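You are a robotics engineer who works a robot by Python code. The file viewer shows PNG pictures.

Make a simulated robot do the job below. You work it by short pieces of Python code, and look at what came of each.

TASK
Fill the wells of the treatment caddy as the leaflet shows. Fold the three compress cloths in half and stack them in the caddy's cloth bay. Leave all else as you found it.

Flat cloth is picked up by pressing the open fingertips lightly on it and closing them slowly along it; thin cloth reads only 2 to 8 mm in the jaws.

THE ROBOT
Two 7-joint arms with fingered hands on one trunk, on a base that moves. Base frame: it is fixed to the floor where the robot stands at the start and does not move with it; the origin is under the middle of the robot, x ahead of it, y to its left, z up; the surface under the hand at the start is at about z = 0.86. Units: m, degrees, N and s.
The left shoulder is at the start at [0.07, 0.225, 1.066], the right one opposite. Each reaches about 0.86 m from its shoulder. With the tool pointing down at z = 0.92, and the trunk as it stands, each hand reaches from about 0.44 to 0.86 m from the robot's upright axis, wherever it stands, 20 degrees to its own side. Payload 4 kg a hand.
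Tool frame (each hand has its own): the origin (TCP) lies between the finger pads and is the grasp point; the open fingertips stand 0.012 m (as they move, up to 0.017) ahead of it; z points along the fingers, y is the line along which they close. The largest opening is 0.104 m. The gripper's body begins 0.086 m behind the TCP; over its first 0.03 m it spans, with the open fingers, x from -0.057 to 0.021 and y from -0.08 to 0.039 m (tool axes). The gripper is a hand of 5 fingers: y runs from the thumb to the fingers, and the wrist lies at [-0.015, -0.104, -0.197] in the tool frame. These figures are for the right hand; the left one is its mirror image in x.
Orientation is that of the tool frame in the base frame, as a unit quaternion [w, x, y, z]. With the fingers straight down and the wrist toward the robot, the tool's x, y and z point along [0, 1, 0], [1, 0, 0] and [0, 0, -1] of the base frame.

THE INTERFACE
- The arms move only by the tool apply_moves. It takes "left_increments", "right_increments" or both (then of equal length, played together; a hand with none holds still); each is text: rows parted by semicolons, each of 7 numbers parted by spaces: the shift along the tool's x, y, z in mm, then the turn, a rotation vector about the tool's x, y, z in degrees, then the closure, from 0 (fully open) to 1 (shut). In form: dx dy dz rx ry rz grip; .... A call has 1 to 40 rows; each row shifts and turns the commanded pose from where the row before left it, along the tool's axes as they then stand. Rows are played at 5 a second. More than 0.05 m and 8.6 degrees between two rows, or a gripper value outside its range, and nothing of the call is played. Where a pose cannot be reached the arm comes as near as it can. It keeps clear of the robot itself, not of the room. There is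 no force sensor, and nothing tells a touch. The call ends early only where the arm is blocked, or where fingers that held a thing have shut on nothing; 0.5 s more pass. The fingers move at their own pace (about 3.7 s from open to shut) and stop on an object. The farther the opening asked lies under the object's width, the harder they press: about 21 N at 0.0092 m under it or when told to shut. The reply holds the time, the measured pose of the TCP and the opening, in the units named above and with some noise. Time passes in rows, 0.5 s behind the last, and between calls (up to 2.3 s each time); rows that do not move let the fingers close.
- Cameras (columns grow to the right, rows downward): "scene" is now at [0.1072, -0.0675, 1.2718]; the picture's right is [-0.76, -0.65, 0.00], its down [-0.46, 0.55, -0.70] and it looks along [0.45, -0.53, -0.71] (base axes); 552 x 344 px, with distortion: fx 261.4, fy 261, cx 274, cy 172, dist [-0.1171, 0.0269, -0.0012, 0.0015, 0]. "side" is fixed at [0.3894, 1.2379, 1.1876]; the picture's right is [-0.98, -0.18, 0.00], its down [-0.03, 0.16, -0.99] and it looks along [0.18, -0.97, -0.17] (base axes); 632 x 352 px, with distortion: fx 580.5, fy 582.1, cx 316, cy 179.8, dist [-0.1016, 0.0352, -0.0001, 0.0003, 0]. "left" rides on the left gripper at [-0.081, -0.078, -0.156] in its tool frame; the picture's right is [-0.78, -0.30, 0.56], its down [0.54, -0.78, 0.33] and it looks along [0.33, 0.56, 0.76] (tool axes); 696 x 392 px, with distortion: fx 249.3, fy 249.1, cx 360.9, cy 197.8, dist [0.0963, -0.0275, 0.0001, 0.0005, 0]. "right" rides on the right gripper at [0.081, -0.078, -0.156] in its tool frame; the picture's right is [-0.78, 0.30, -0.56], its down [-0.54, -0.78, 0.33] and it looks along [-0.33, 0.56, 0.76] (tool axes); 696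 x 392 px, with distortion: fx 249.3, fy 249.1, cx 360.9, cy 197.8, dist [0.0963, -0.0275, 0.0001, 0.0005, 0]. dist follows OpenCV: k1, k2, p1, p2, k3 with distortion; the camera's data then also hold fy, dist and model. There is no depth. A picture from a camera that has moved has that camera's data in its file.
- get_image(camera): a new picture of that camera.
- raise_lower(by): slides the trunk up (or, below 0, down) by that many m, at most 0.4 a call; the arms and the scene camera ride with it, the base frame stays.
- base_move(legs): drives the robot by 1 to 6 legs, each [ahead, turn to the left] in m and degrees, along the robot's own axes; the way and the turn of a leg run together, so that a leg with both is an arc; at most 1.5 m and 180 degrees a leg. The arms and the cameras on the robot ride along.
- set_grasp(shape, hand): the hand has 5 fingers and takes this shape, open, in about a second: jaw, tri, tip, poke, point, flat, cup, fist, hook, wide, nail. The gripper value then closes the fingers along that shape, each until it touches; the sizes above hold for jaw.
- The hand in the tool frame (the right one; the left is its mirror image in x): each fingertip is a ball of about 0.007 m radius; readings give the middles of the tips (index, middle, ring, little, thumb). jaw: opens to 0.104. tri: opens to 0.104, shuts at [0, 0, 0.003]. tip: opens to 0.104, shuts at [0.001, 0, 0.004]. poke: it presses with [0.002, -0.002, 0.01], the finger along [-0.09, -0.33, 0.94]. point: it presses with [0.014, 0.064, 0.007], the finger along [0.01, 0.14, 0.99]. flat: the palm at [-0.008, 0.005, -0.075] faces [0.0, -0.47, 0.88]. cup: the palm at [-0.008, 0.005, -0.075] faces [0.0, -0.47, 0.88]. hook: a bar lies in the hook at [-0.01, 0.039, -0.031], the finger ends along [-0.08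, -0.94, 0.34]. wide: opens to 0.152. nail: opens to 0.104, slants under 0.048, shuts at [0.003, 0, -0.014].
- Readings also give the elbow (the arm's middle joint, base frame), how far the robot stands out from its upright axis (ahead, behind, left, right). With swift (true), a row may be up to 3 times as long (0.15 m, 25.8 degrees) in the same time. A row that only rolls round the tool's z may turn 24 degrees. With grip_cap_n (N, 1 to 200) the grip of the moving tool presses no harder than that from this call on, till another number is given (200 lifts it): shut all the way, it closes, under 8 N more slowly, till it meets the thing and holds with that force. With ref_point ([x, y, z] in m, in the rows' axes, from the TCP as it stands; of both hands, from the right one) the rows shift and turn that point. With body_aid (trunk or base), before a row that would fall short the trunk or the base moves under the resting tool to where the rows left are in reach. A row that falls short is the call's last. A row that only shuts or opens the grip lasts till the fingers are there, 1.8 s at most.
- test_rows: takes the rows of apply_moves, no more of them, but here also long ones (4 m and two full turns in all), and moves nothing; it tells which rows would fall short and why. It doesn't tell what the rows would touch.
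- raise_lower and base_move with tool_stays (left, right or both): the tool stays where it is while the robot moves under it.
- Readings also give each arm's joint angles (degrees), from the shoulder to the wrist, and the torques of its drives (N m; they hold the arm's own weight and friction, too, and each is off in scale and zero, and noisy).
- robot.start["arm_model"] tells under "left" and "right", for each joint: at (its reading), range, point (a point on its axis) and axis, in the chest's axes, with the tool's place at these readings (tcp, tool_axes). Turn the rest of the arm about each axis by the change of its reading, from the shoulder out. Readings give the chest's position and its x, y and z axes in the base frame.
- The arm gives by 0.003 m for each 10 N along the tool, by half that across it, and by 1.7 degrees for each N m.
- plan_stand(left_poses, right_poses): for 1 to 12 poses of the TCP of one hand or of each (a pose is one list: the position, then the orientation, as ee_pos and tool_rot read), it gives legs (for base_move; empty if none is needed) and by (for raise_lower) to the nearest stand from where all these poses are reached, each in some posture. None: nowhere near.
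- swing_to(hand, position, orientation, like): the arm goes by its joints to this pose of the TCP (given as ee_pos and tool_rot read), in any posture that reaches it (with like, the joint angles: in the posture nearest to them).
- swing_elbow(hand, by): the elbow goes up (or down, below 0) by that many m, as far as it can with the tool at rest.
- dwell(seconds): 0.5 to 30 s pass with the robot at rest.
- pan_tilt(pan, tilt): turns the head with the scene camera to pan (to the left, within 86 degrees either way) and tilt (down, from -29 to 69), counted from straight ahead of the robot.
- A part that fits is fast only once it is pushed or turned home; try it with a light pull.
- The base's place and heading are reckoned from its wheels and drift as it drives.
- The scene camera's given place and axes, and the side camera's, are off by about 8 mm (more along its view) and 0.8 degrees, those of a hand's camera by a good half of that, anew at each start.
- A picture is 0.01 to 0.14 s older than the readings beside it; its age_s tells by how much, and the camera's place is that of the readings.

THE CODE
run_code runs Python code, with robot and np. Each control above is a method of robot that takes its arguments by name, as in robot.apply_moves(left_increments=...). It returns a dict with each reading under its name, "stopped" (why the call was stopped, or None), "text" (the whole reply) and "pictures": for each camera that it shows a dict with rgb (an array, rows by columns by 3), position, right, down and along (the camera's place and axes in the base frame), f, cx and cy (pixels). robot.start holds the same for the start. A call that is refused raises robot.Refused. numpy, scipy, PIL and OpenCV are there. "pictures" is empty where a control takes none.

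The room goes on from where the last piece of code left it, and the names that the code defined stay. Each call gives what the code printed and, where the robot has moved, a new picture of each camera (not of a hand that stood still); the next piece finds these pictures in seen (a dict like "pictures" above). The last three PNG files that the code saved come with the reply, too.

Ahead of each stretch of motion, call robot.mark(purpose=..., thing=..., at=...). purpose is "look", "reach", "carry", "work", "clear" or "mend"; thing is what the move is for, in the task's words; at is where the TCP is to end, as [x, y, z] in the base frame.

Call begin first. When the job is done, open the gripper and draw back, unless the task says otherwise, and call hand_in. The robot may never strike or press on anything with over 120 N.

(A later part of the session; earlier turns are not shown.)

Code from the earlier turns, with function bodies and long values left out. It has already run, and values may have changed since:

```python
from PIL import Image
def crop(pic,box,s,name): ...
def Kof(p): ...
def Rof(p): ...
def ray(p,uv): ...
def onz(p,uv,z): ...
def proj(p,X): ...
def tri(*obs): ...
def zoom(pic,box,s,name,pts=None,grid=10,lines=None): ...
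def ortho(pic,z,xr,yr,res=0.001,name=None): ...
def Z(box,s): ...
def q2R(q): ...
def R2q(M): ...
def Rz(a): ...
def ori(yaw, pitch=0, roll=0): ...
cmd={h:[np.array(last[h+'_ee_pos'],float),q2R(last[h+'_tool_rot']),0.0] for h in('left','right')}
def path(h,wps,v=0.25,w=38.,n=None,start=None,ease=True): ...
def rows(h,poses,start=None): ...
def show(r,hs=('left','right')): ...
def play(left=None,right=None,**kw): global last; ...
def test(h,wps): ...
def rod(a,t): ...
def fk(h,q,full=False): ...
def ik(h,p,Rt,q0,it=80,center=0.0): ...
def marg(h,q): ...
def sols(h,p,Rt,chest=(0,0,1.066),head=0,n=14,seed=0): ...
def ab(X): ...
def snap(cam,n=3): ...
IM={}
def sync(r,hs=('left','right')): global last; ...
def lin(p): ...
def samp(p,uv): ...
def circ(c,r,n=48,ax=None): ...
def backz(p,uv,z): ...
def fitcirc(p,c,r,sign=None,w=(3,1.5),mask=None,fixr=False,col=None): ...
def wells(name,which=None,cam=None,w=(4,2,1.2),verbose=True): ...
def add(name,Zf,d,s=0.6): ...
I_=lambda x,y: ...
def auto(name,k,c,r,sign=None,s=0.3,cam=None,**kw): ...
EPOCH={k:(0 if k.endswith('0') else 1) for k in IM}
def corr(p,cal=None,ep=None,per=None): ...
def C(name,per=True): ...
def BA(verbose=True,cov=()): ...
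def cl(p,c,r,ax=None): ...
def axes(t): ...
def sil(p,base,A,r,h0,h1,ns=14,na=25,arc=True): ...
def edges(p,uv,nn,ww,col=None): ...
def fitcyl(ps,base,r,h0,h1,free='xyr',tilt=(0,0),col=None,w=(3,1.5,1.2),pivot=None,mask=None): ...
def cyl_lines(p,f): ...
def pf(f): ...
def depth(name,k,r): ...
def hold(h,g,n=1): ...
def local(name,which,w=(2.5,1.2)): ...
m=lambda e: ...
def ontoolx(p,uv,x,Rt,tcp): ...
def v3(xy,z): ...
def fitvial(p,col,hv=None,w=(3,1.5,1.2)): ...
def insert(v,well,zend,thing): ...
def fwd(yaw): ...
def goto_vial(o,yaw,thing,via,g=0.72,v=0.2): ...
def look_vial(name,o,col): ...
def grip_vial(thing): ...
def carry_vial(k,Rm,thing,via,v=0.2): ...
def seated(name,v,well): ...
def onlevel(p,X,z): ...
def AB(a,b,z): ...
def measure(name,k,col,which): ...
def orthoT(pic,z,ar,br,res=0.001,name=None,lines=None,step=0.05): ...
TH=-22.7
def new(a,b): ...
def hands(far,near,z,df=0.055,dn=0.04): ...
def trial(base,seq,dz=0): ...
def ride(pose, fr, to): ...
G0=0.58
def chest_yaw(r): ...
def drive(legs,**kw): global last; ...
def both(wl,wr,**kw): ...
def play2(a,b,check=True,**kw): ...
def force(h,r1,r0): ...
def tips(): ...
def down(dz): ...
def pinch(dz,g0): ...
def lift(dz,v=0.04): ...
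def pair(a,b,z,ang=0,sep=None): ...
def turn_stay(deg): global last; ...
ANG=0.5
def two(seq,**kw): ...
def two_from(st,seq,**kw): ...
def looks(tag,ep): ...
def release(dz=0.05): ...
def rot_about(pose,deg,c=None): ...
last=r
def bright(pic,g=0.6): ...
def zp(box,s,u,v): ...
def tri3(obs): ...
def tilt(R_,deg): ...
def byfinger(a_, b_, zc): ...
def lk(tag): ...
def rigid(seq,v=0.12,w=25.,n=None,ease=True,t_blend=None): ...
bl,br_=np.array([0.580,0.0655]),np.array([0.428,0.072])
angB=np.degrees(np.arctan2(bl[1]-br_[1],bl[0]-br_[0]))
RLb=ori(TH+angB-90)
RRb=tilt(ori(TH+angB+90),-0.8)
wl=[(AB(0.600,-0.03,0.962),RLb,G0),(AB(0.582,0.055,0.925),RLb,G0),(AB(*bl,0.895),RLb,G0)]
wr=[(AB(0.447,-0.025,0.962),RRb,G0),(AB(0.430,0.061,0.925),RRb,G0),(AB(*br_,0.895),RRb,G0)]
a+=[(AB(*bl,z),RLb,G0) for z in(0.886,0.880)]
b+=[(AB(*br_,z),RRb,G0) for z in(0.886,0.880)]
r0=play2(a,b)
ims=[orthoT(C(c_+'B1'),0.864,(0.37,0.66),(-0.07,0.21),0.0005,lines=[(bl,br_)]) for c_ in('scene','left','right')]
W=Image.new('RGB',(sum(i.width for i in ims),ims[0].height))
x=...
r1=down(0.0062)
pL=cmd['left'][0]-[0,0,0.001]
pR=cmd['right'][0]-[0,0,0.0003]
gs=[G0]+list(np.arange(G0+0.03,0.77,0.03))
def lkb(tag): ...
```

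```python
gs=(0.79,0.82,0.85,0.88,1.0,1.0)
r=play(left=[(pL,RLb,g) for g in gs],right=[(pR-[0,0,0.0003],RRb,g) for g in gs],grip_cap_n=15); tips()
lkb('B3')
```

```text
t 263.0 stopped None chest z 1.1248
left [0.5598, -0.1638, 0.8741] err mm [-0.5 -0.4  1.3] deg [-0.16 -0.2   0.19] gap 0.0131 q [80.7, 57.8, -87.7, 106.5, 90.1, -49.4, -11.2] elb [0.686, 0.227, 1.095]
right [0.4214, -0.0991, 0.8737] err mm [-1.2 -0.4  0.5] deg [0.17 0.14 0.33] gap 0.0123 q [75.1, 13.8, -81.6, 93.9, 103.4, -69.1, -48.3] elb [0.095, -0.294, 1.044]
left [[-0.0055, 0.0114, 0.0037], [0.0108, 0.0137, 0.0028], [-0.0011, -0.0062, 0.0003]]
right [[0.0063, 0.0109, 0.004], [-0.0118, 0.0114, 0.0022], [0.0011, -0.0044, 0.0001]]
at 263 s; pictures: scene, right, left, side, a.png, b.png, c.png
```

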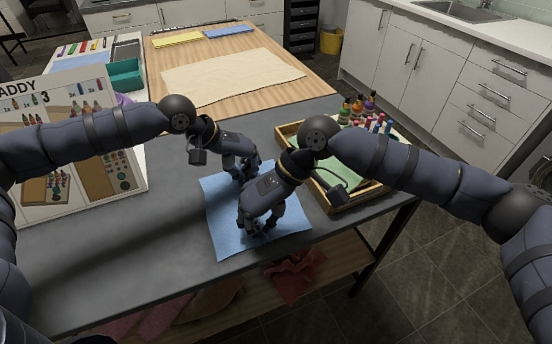

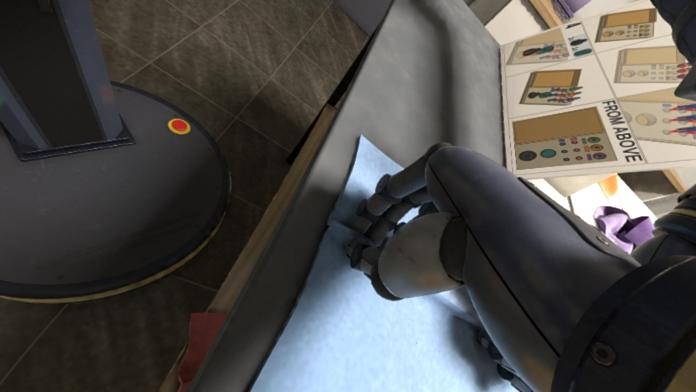

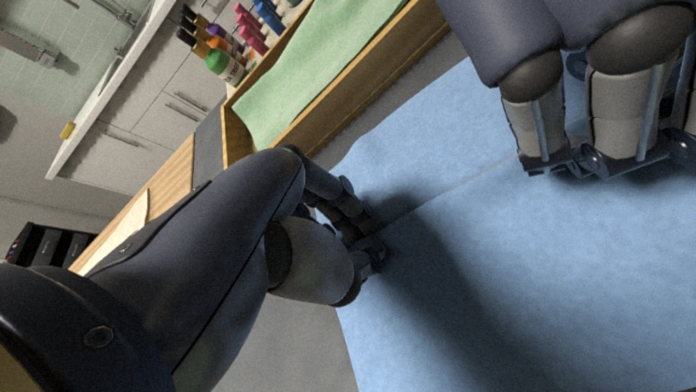

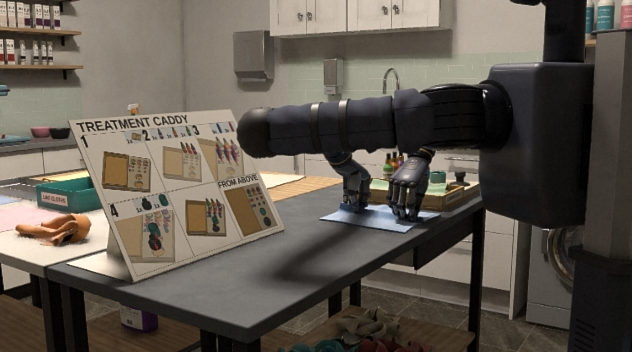

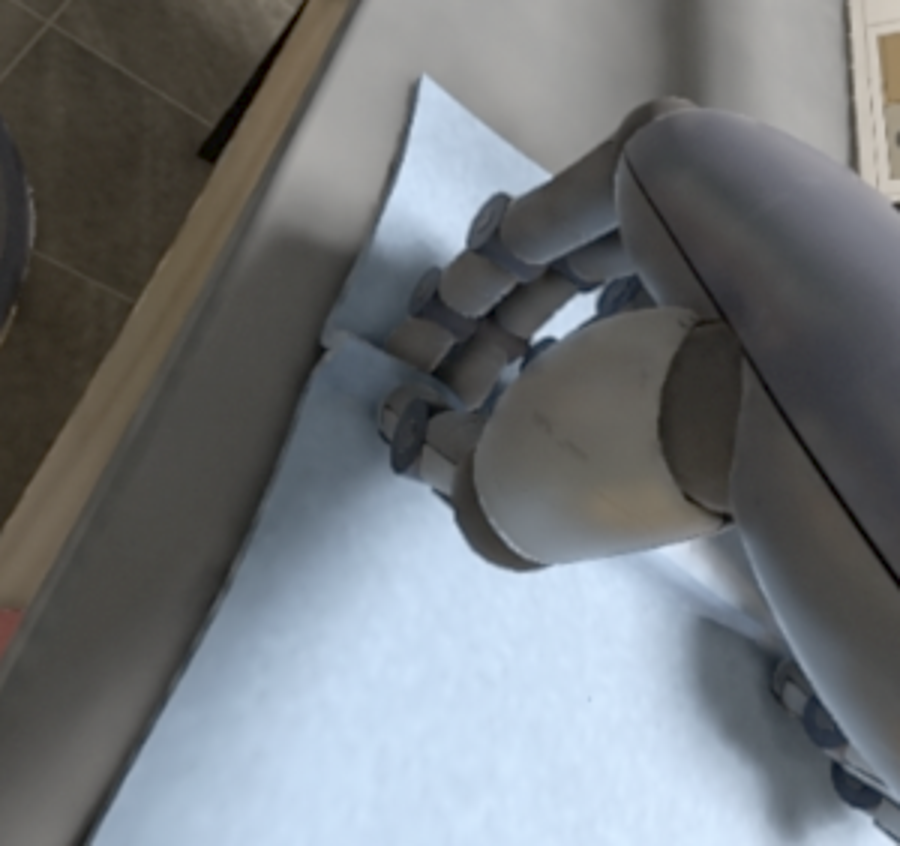

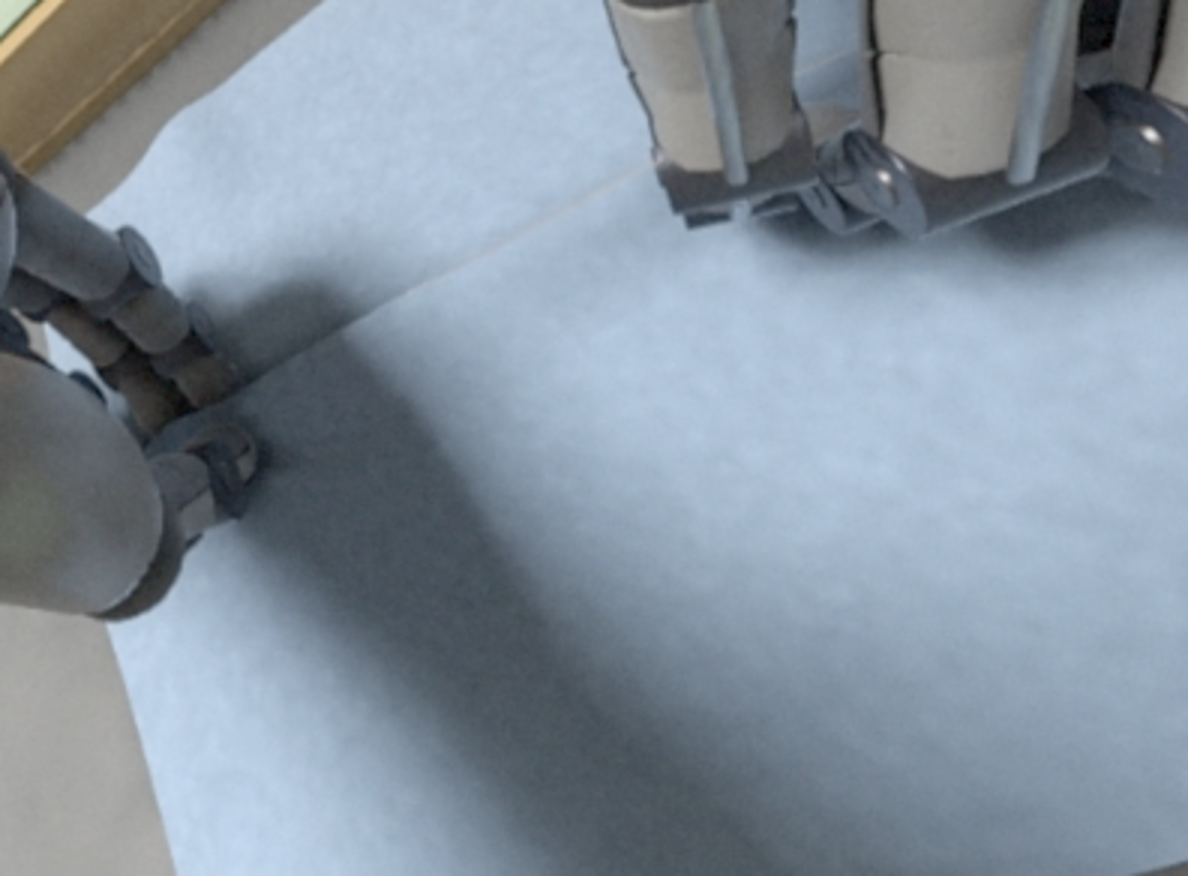

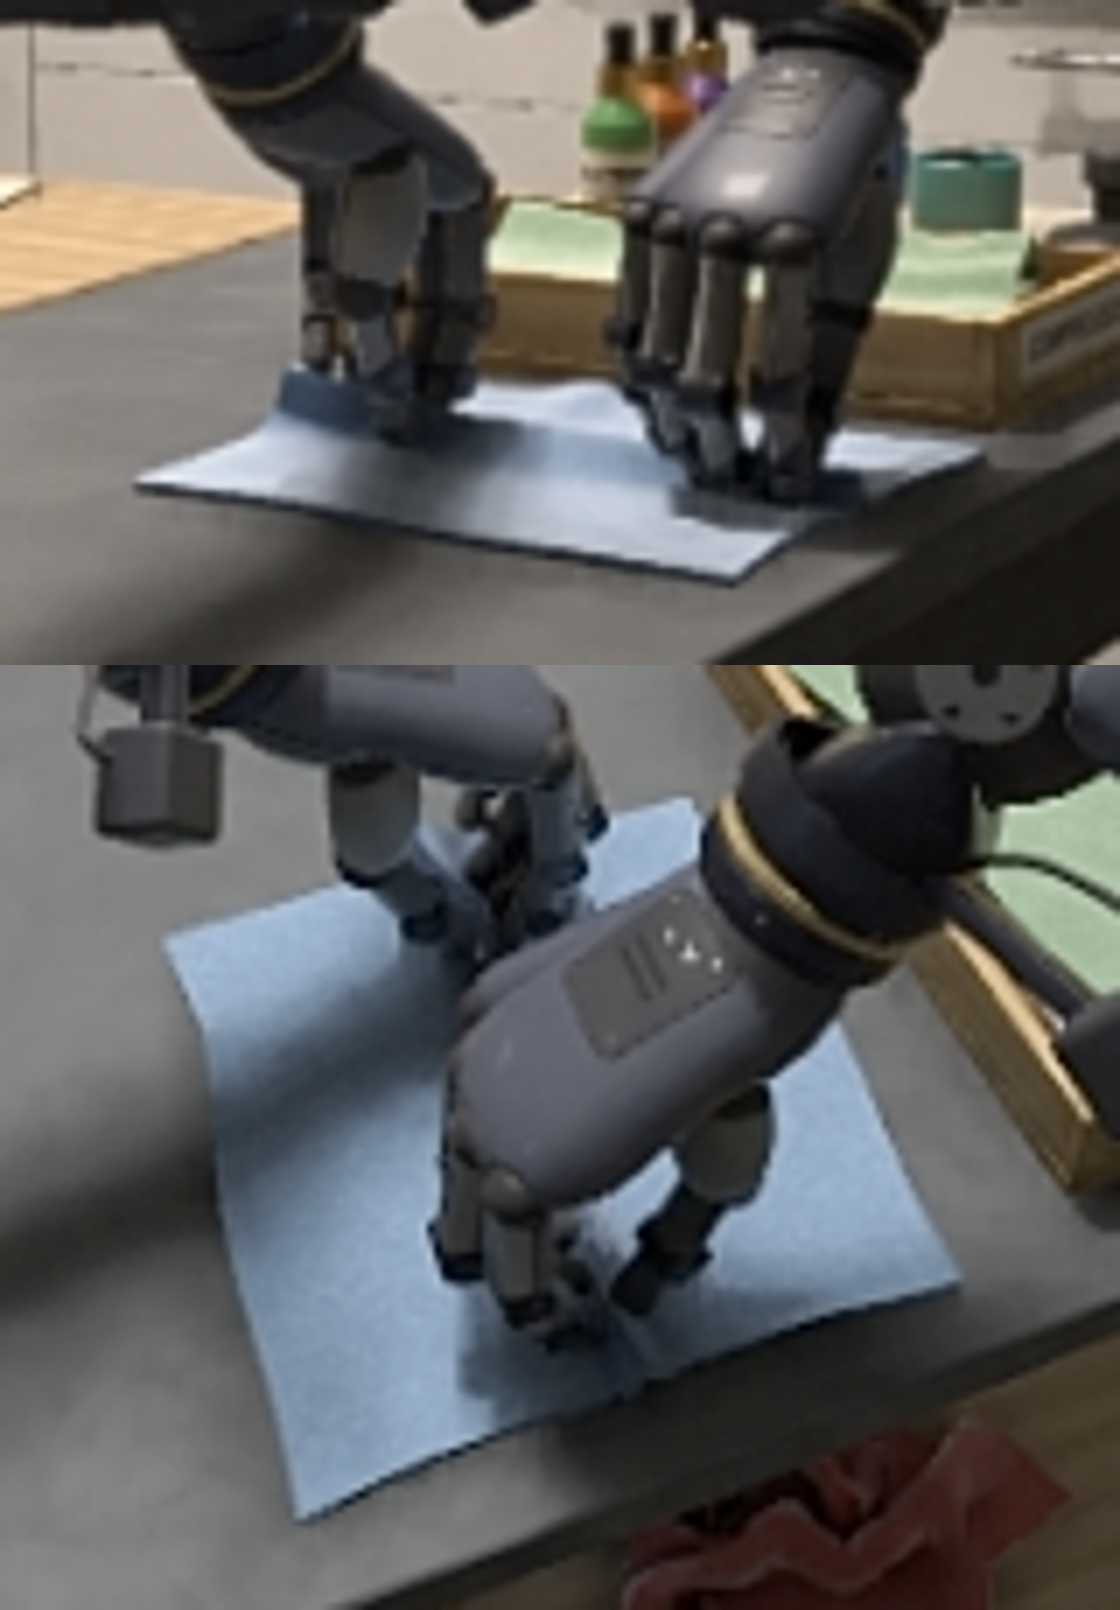

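```python
pL=cmd['left'][0].copy(); pR=cmd['right'][0].copy()
st=np.r_[np.linspace(0.002,0.011,10),np.full(5,0.012),0.008,0.004]; s=np.cumsum(st)/st.sum()
a=[(np.r_[pL[:2],pL[2]+(1.01-pL[2])*x],RLb,1.0) for x in s]; b=[(np.r_[pR[:2],pR[2]+(1.01-pR[2])*x],RRb,1.0) for x in s]
r=play2(a,b); tips()
for c_ in('left','right','scene','side'): IM[c_+'B4']=snap(c_,3); EPOCH[c_+'B4']=5
zoom(bright(IM['rightB4'],0.8),(220,130,520,392),4,'a.png',grid=0)
zoom(bright(IM['sideB4'],0.8),(300,130,470,240),7,'c.png',grid=0)
zoom(bright(IM['sceneB4'],0.8),(180,120,340,265),7,'b.png',grid=0)
```

```text
t 266.8 stopped None chest z 1.1268
left [0.5593, -0.1629, 1.0097] err mm [-1.   0.5 -0.3] deg [-0.05 -0.22  0.19] gap 0.0066 q [93.3, 57.0, -79.9, 105.8, 100.3, -65.1, -8.6] elb [0.686, 0.221, 1.142]
right [0.4217, -0.0991, 1.0104] err mm [-0.9 -0.4  0.4] deg [0.17 0.14 0.33] gap 0.0075 q [87.0, 12.0, -72.5, 93.1, 113.1, -78.5, -41.2] elb [0.109, -0.299, 1.116]
left [[-0.0057, 0.0112, 0.0038], [0.0112, 0.012, 0.0044], [-0.0019, -0.005, 0.0012]]
right [[0.0062, 0.0111, 0.0043], [-0.0106, 0.01, 0.0021], [0.0016, -0.0041, 0.001]]
at 268 s; pictures: scene, right, left, side, a.png, c.png, b.png
```

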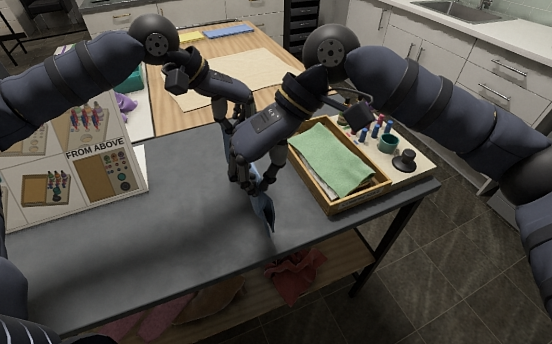

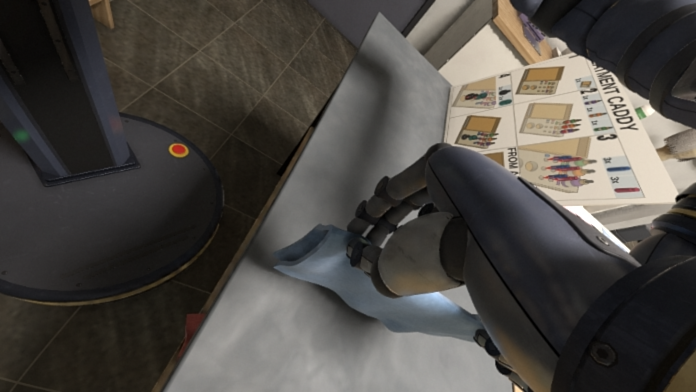

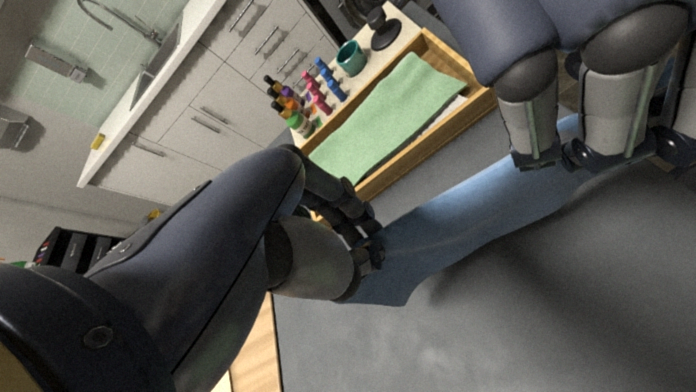

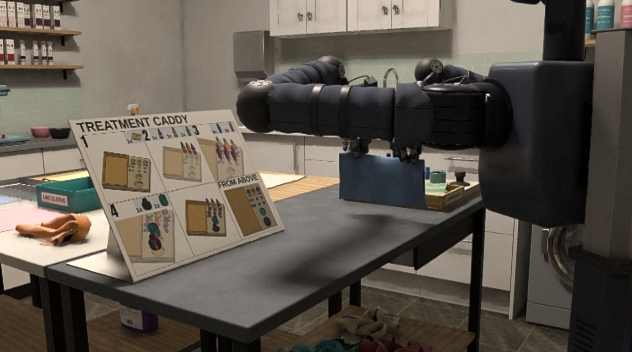

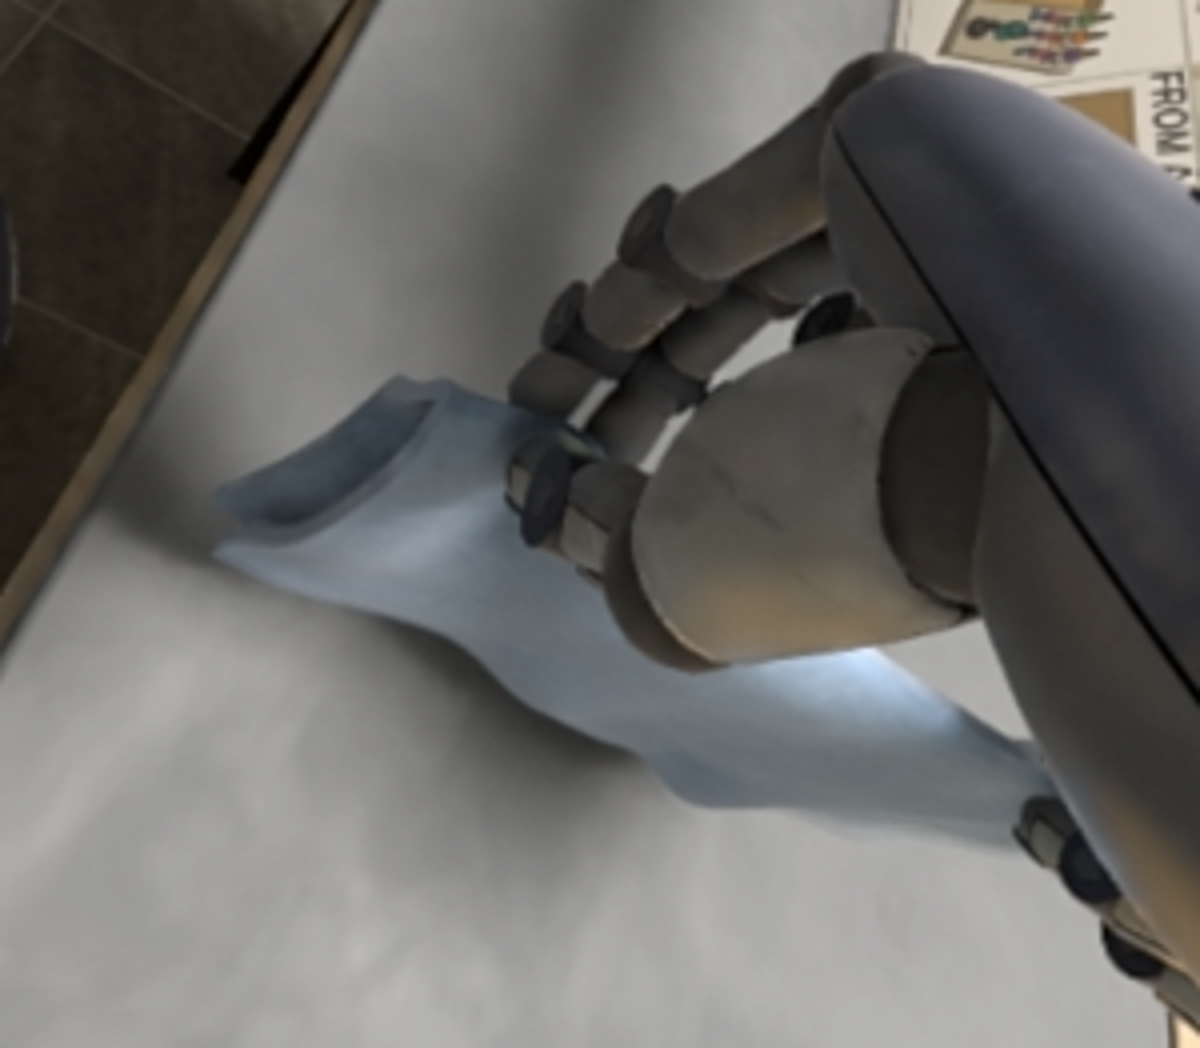

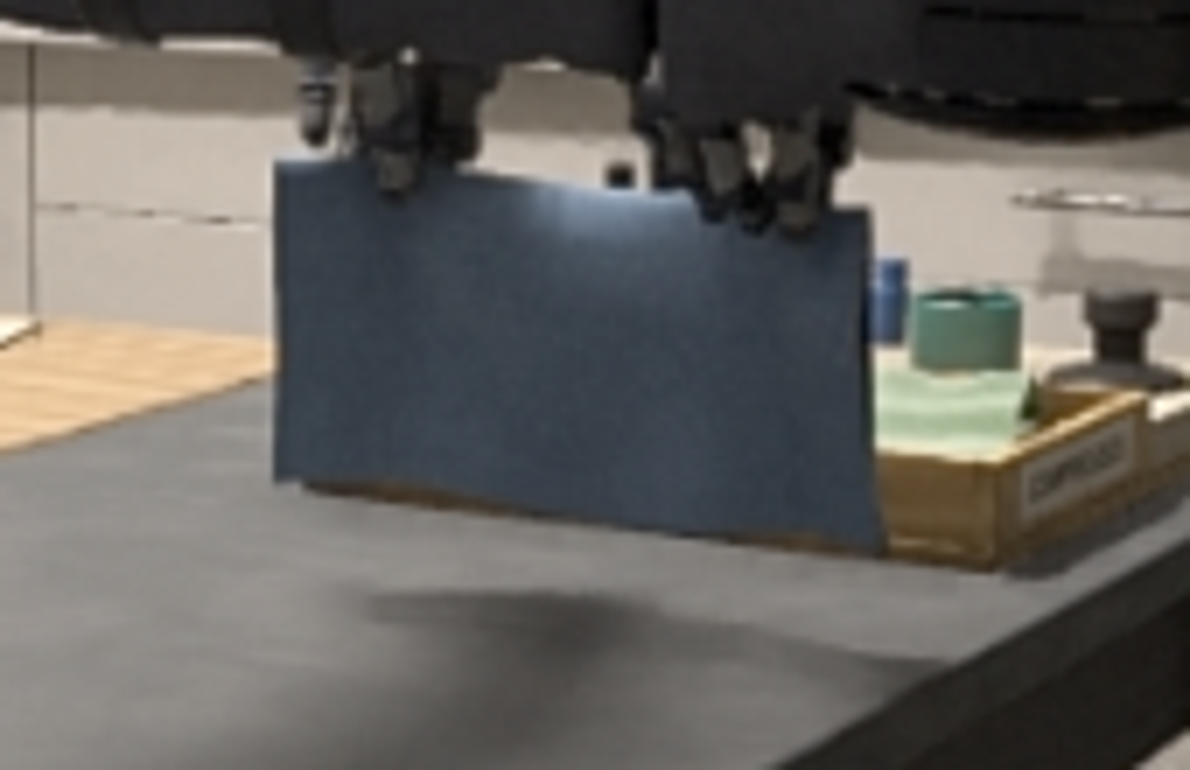

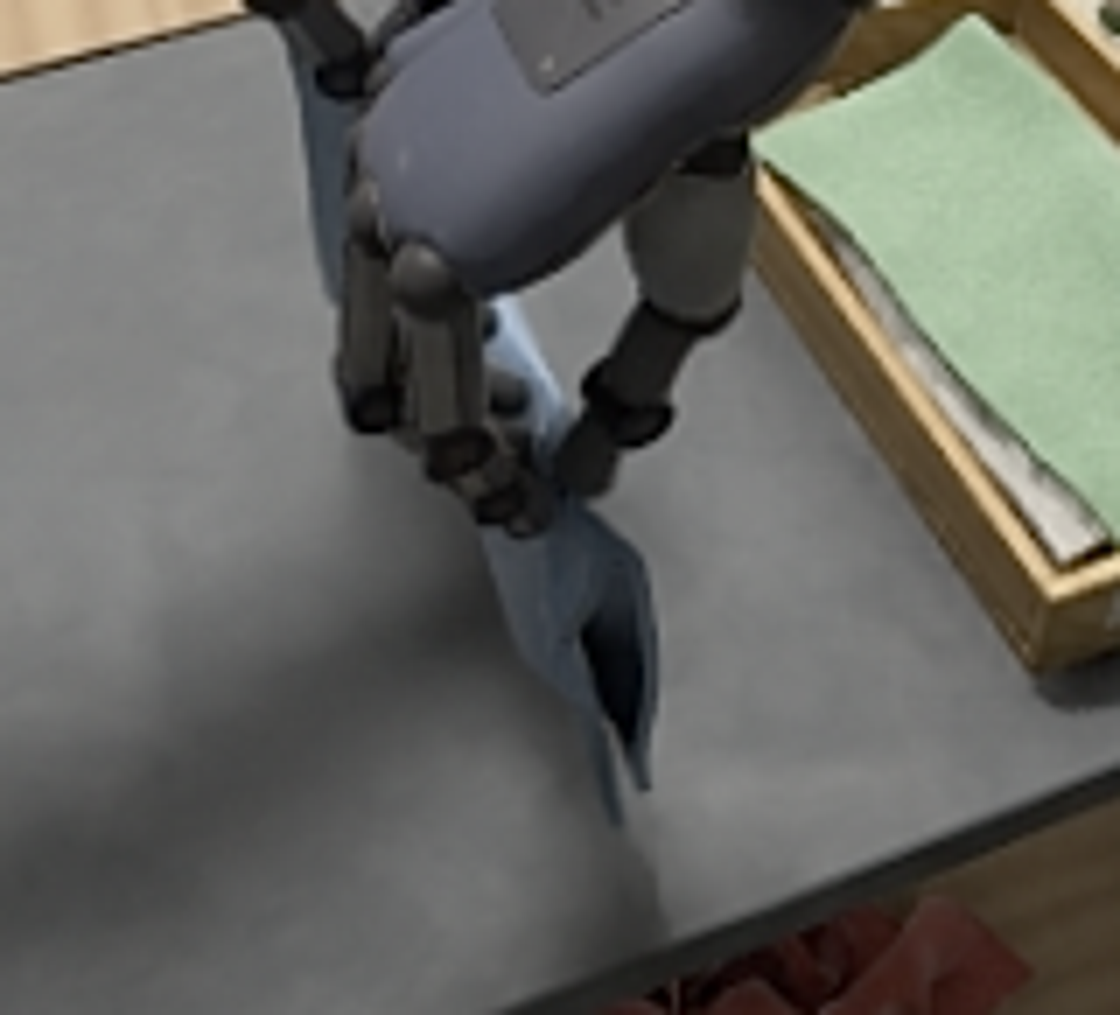

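```python
SEP=float(np.linalg.norm((cmd['left'][0]-cmd['right'][0])[:2])); AN=0.6215-SEP; MA=AN+SEP/2; print(SEP,AN)
robot.mark(purpose='carry',thing='blue compress cloth, folded, onto the stack in the cloth bay',at=list(pair(AN,-0.192,0.927,ANG)[1][0]))
a,b=rigid([(MA-0.010,0.0,1.006,-0.5,0.11),(MA,-0.045,0.999,ANG,0.10),(MA,-0.085,0.991,ANG,0.08),(MA,-0.12,0.976,ANG,0.07),(MA,-0.15,0.958,ANG,0.06),(MA,-0.17,0.946,ANG,0.05)])
r=play2(a,b)
looks('B5',5)
```

```text
0.15213891678331354 0.4693610832166865
t 271.9 stopped None chest z 1.1253
left [0.5073, -0.3963, 0.9451] err mm [-0.7 -0.2 -0.9] deg [-0.04 -0.22  0.05] gap 0.0066 q [89.3, 14.5, -84.8, 55.2, 96.2, -57.9, -16.4] elb [0.584, 0.004, 1.123]
right [0.3669, -0.3393, 0.9454] err mm [-0.2 -0.7 -0.6] deg [-0.02 -0.11  0.41] gap 0.0075 q [82.9, 20.4, -71.5, 59.3, 113.3, -97.6, -83.3] elb [0.063, -0.314, 1.093]
at 272 s; pictures: scene, right, left, side, a.png, b.png, c.png
```

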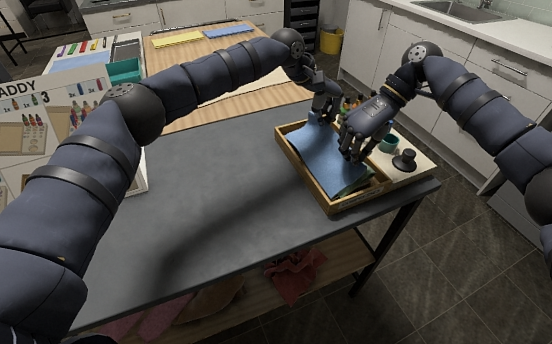

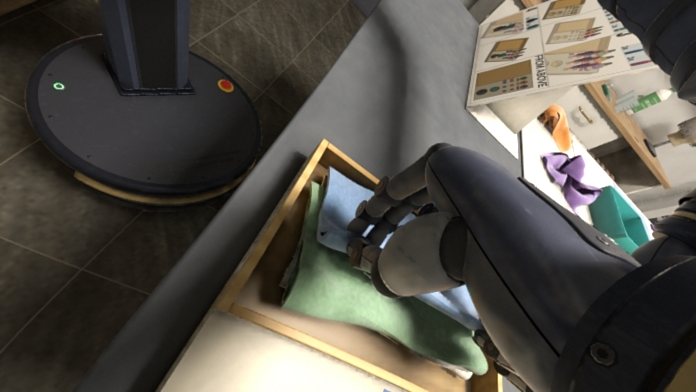

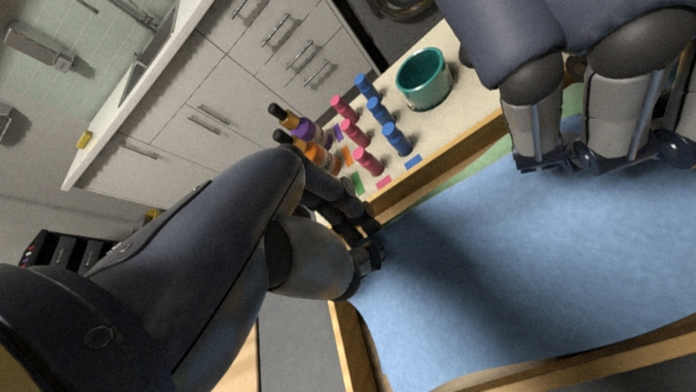

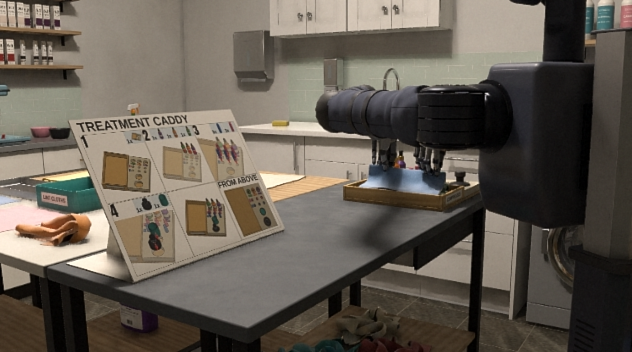

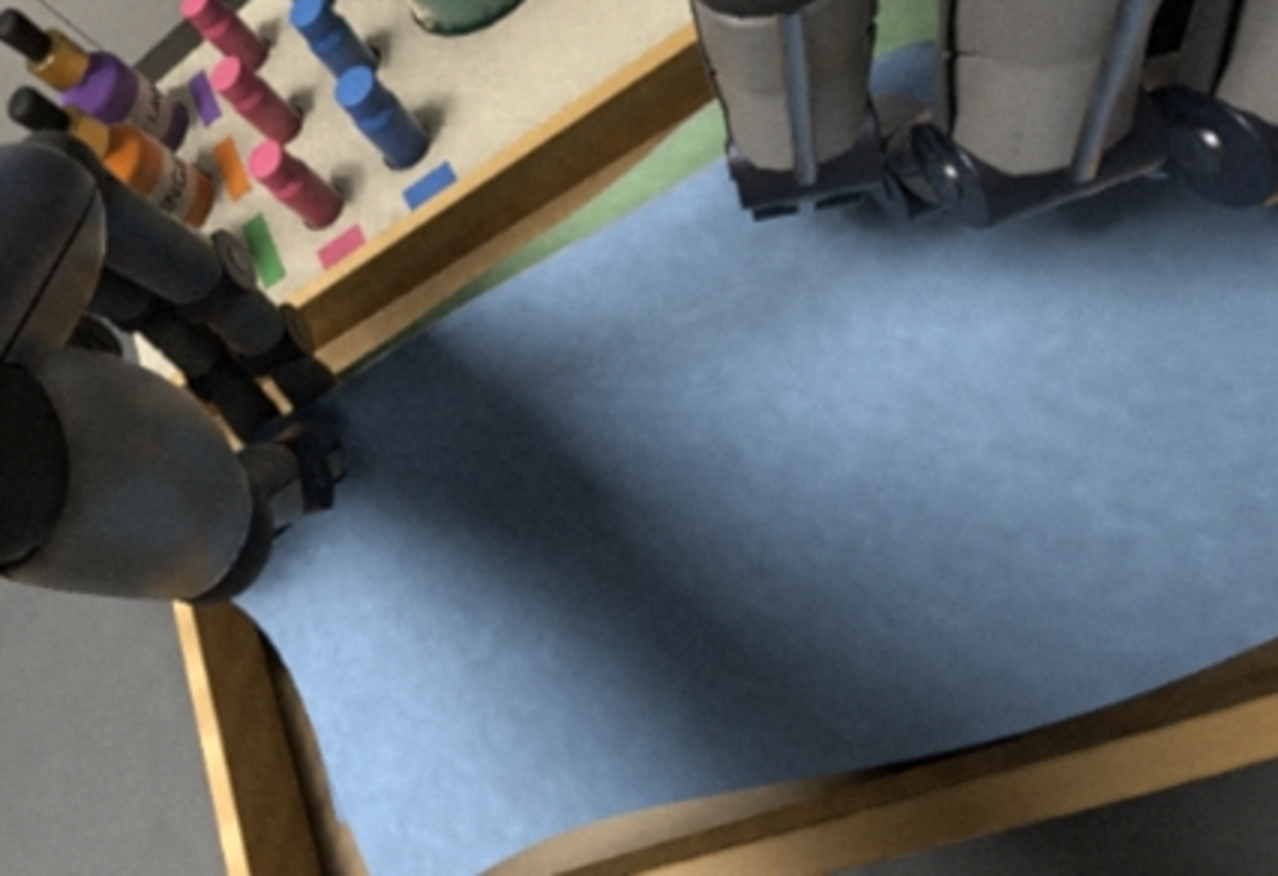

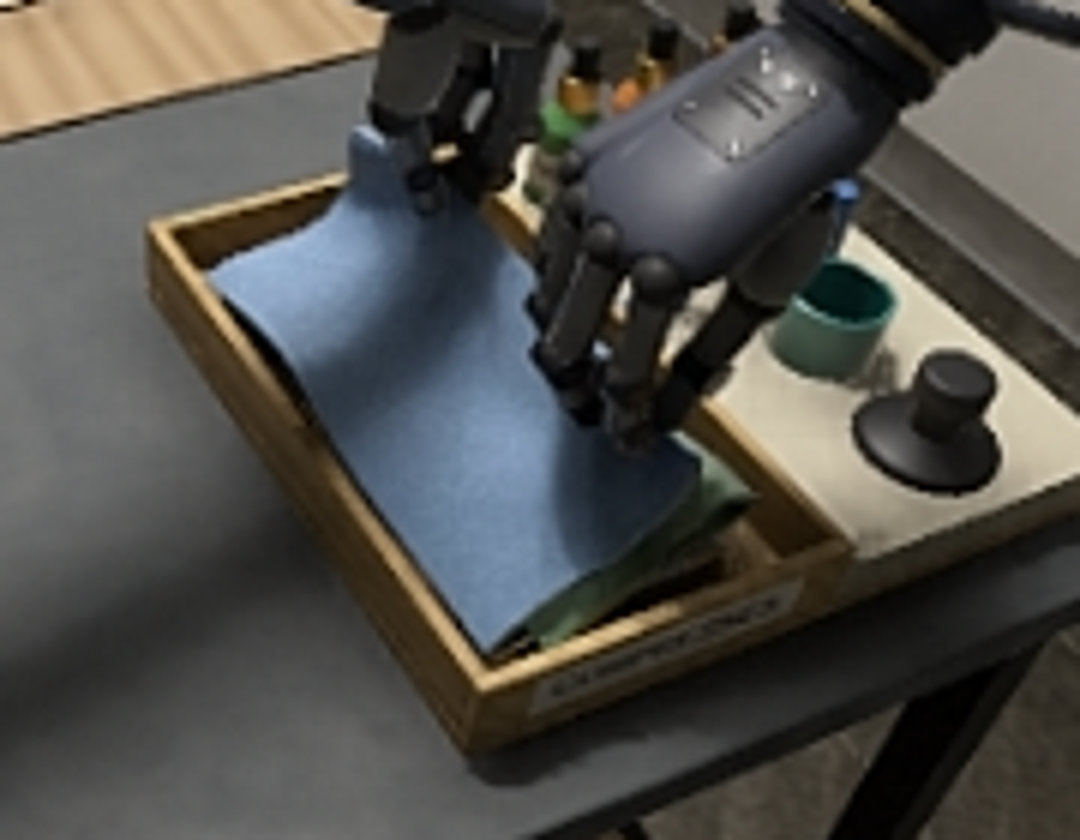

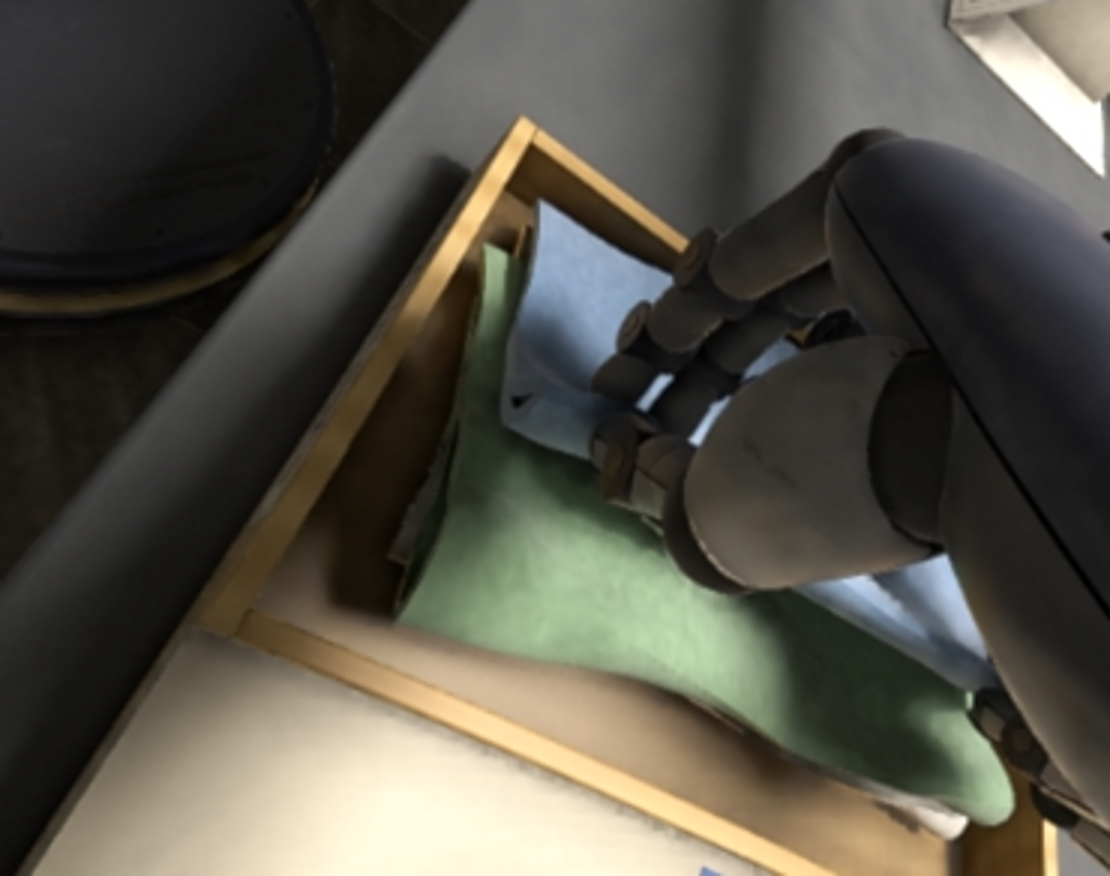

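```python
a,b=two([(AN-0.001,-0.183,0.936),(AN-0.002,-0.192,0.925)],v=0.035)
r=play2(a,b)
looks('B6',5)
```

```text
t 273.3 stopped None chest z 1.1248
left [0.4969, -0.4162, 0.9246] err mm [-0.8 -0.6 -0.4] deg [-0.04 -0.22  0.05] gap 0.0066 q [87.5, 9.5, -84.4, 48.2, 95.9, -56.7, -19.2] elb [0.562, -0.014, 1.112]
right [0.3567, -0.3591, 0.9241] err mm [-0.1 -1.  -0.9] deg [-0.02 -0.11  0.41] gap 0.0075 q [82.3, 20.9, -73.5, 55.6, 113.6, -97.4, -88.2] elb [0.06, -0.314, 1.0879]
at 273 s; pictures: scene, right, left, side, a.png, b.png, c.png
```

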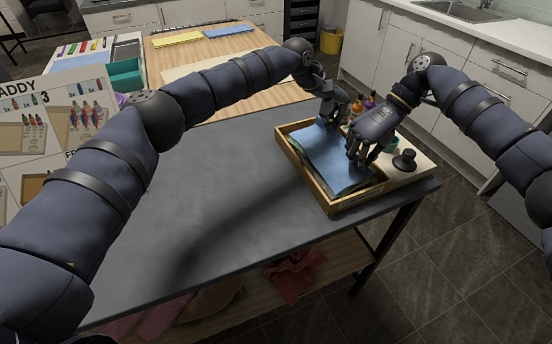

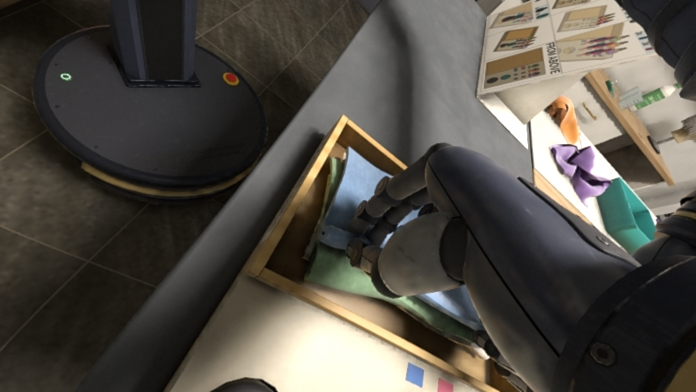

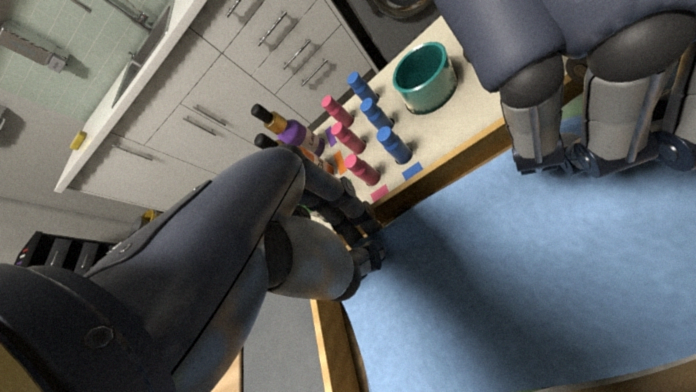

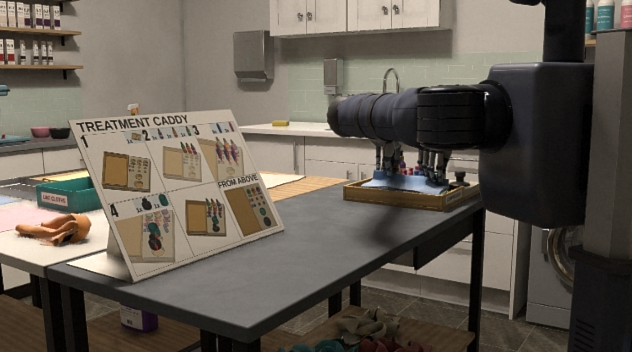

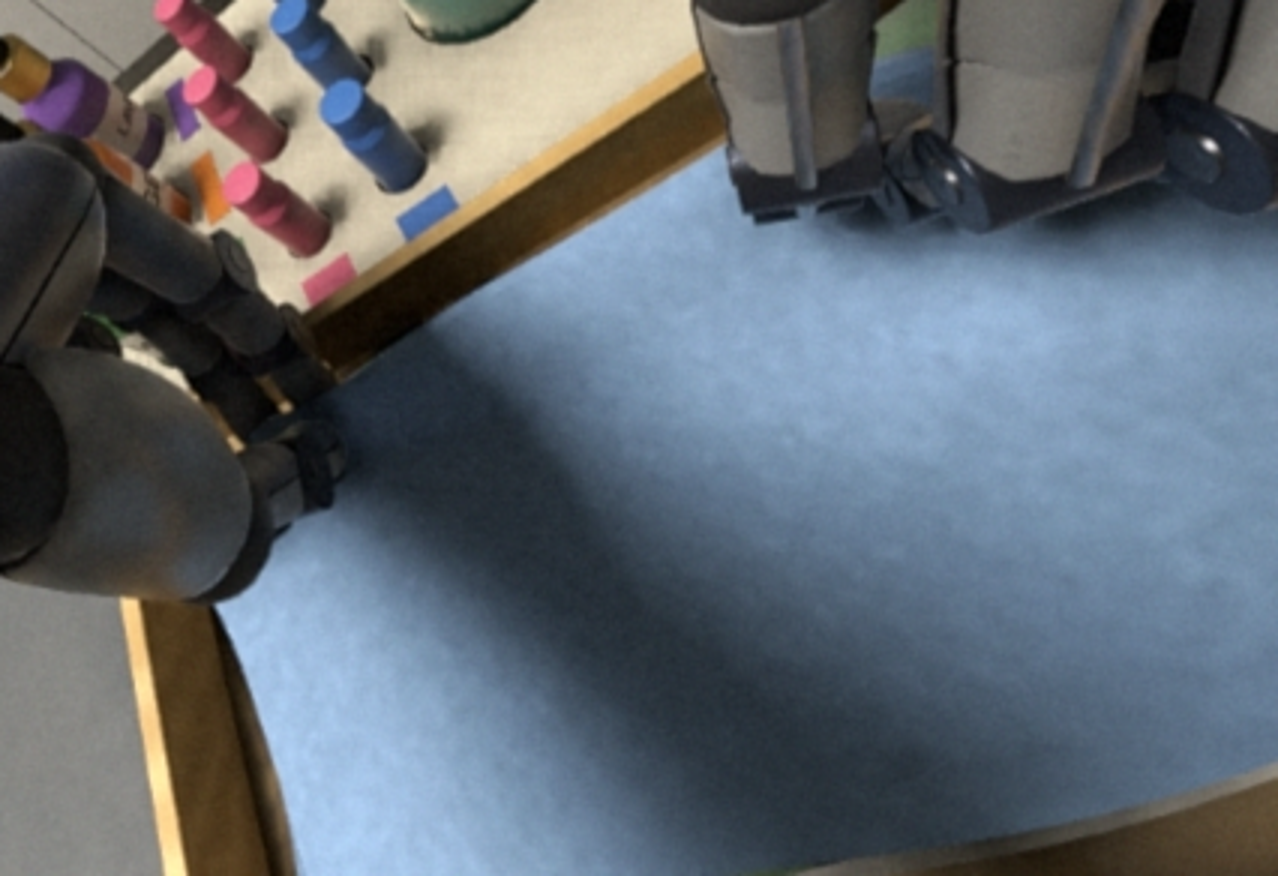

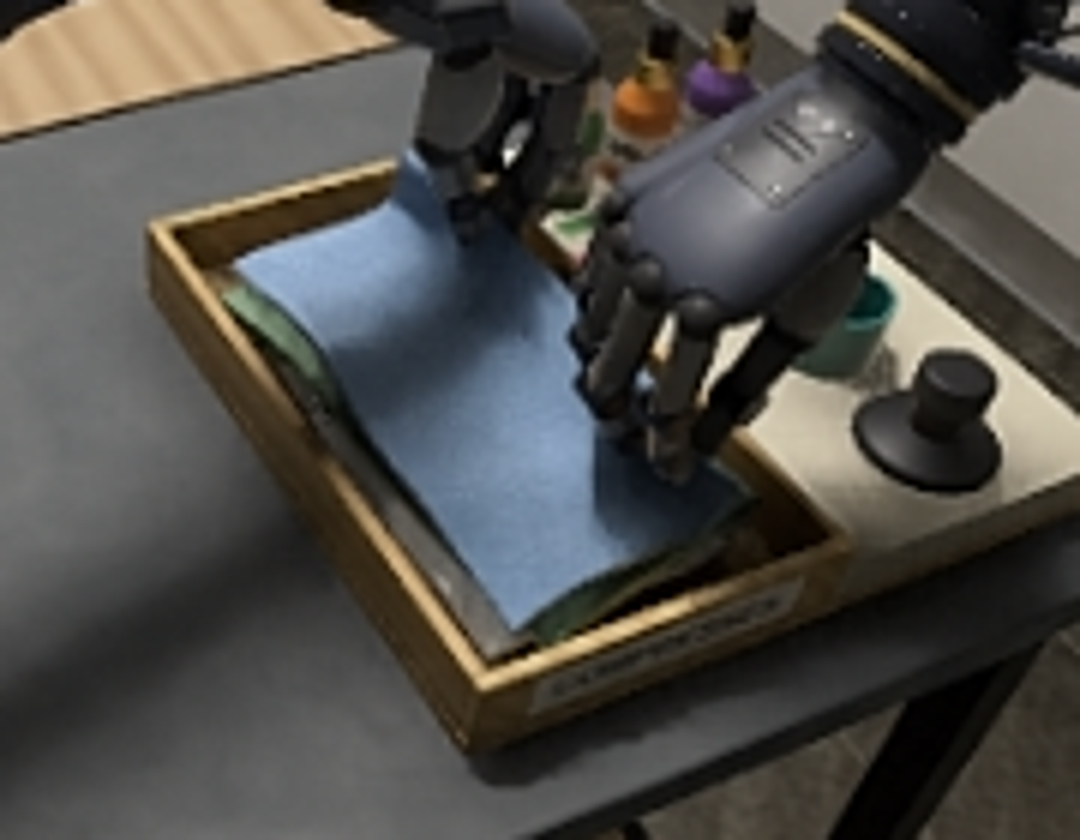

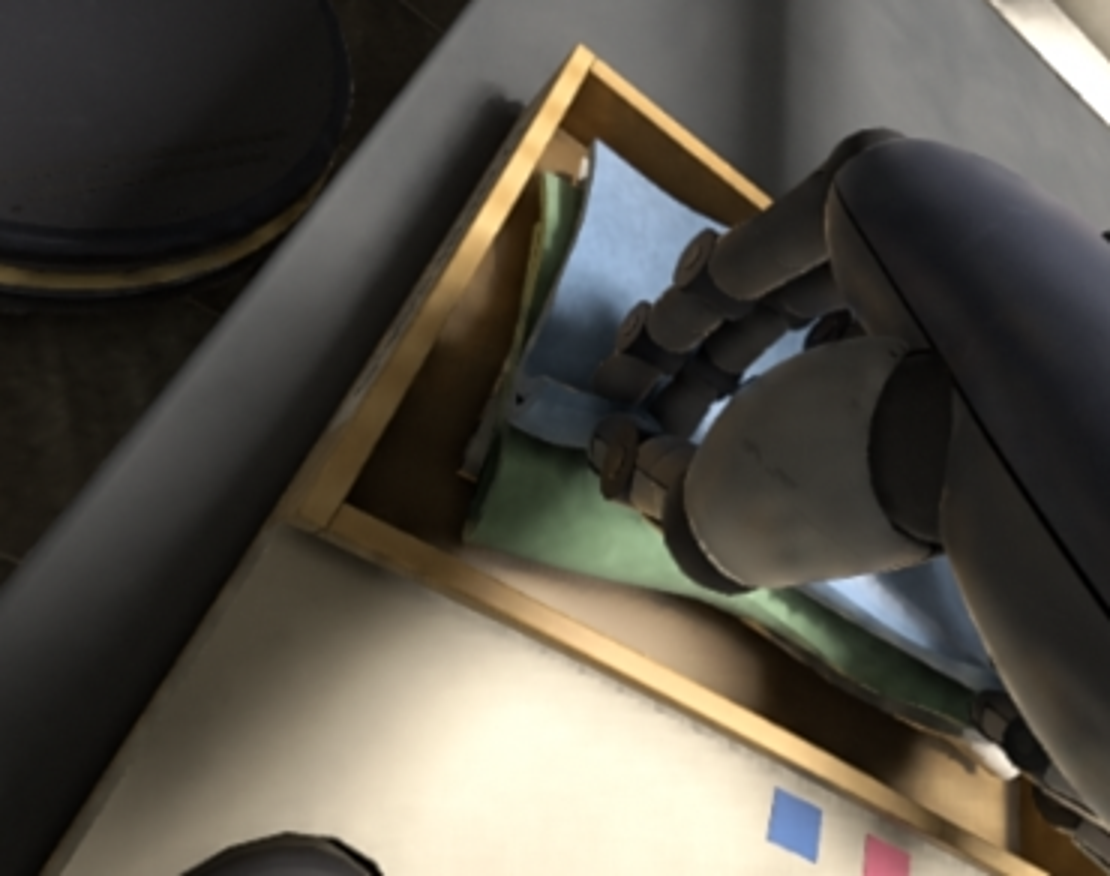

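```python
robot.mark(purpose='clear',thing='blue compress cloth',at=list(cmd['right'][0]+[0,0,0.06]))
r=release(0.06)
looks('B7',5)
zoom(IM['sideB7'],(330,150,500,220),8,'a.png',grid=0)
```

```text
t 275.9 stopped None chest z 1.1249
left [0.4975, -0.4159, 0.9848] err mm [-0.2 -0.3 -0.2] deg [-0.04 -0.22  0.05] gap 0.0243 q [93.2, 9.0, -83.8, 46.8, 98.7, -61.6, -18.7] elb [0.56, -0.016, 1.145]
right [0.3562, -0.3597, 0.9848] err mm [-0.6 -1.6 -0.2] deg [-0.02 -0.11  0.3 ] gap 0.024 q [87.2, 20.0, -70.7, 54.3, 114.9, -102.5, -84.8] elb [0.065, -0.315, 1.116]
at 276 s; pictures: scene, right, left, side, b.png, c.png, a.png
```

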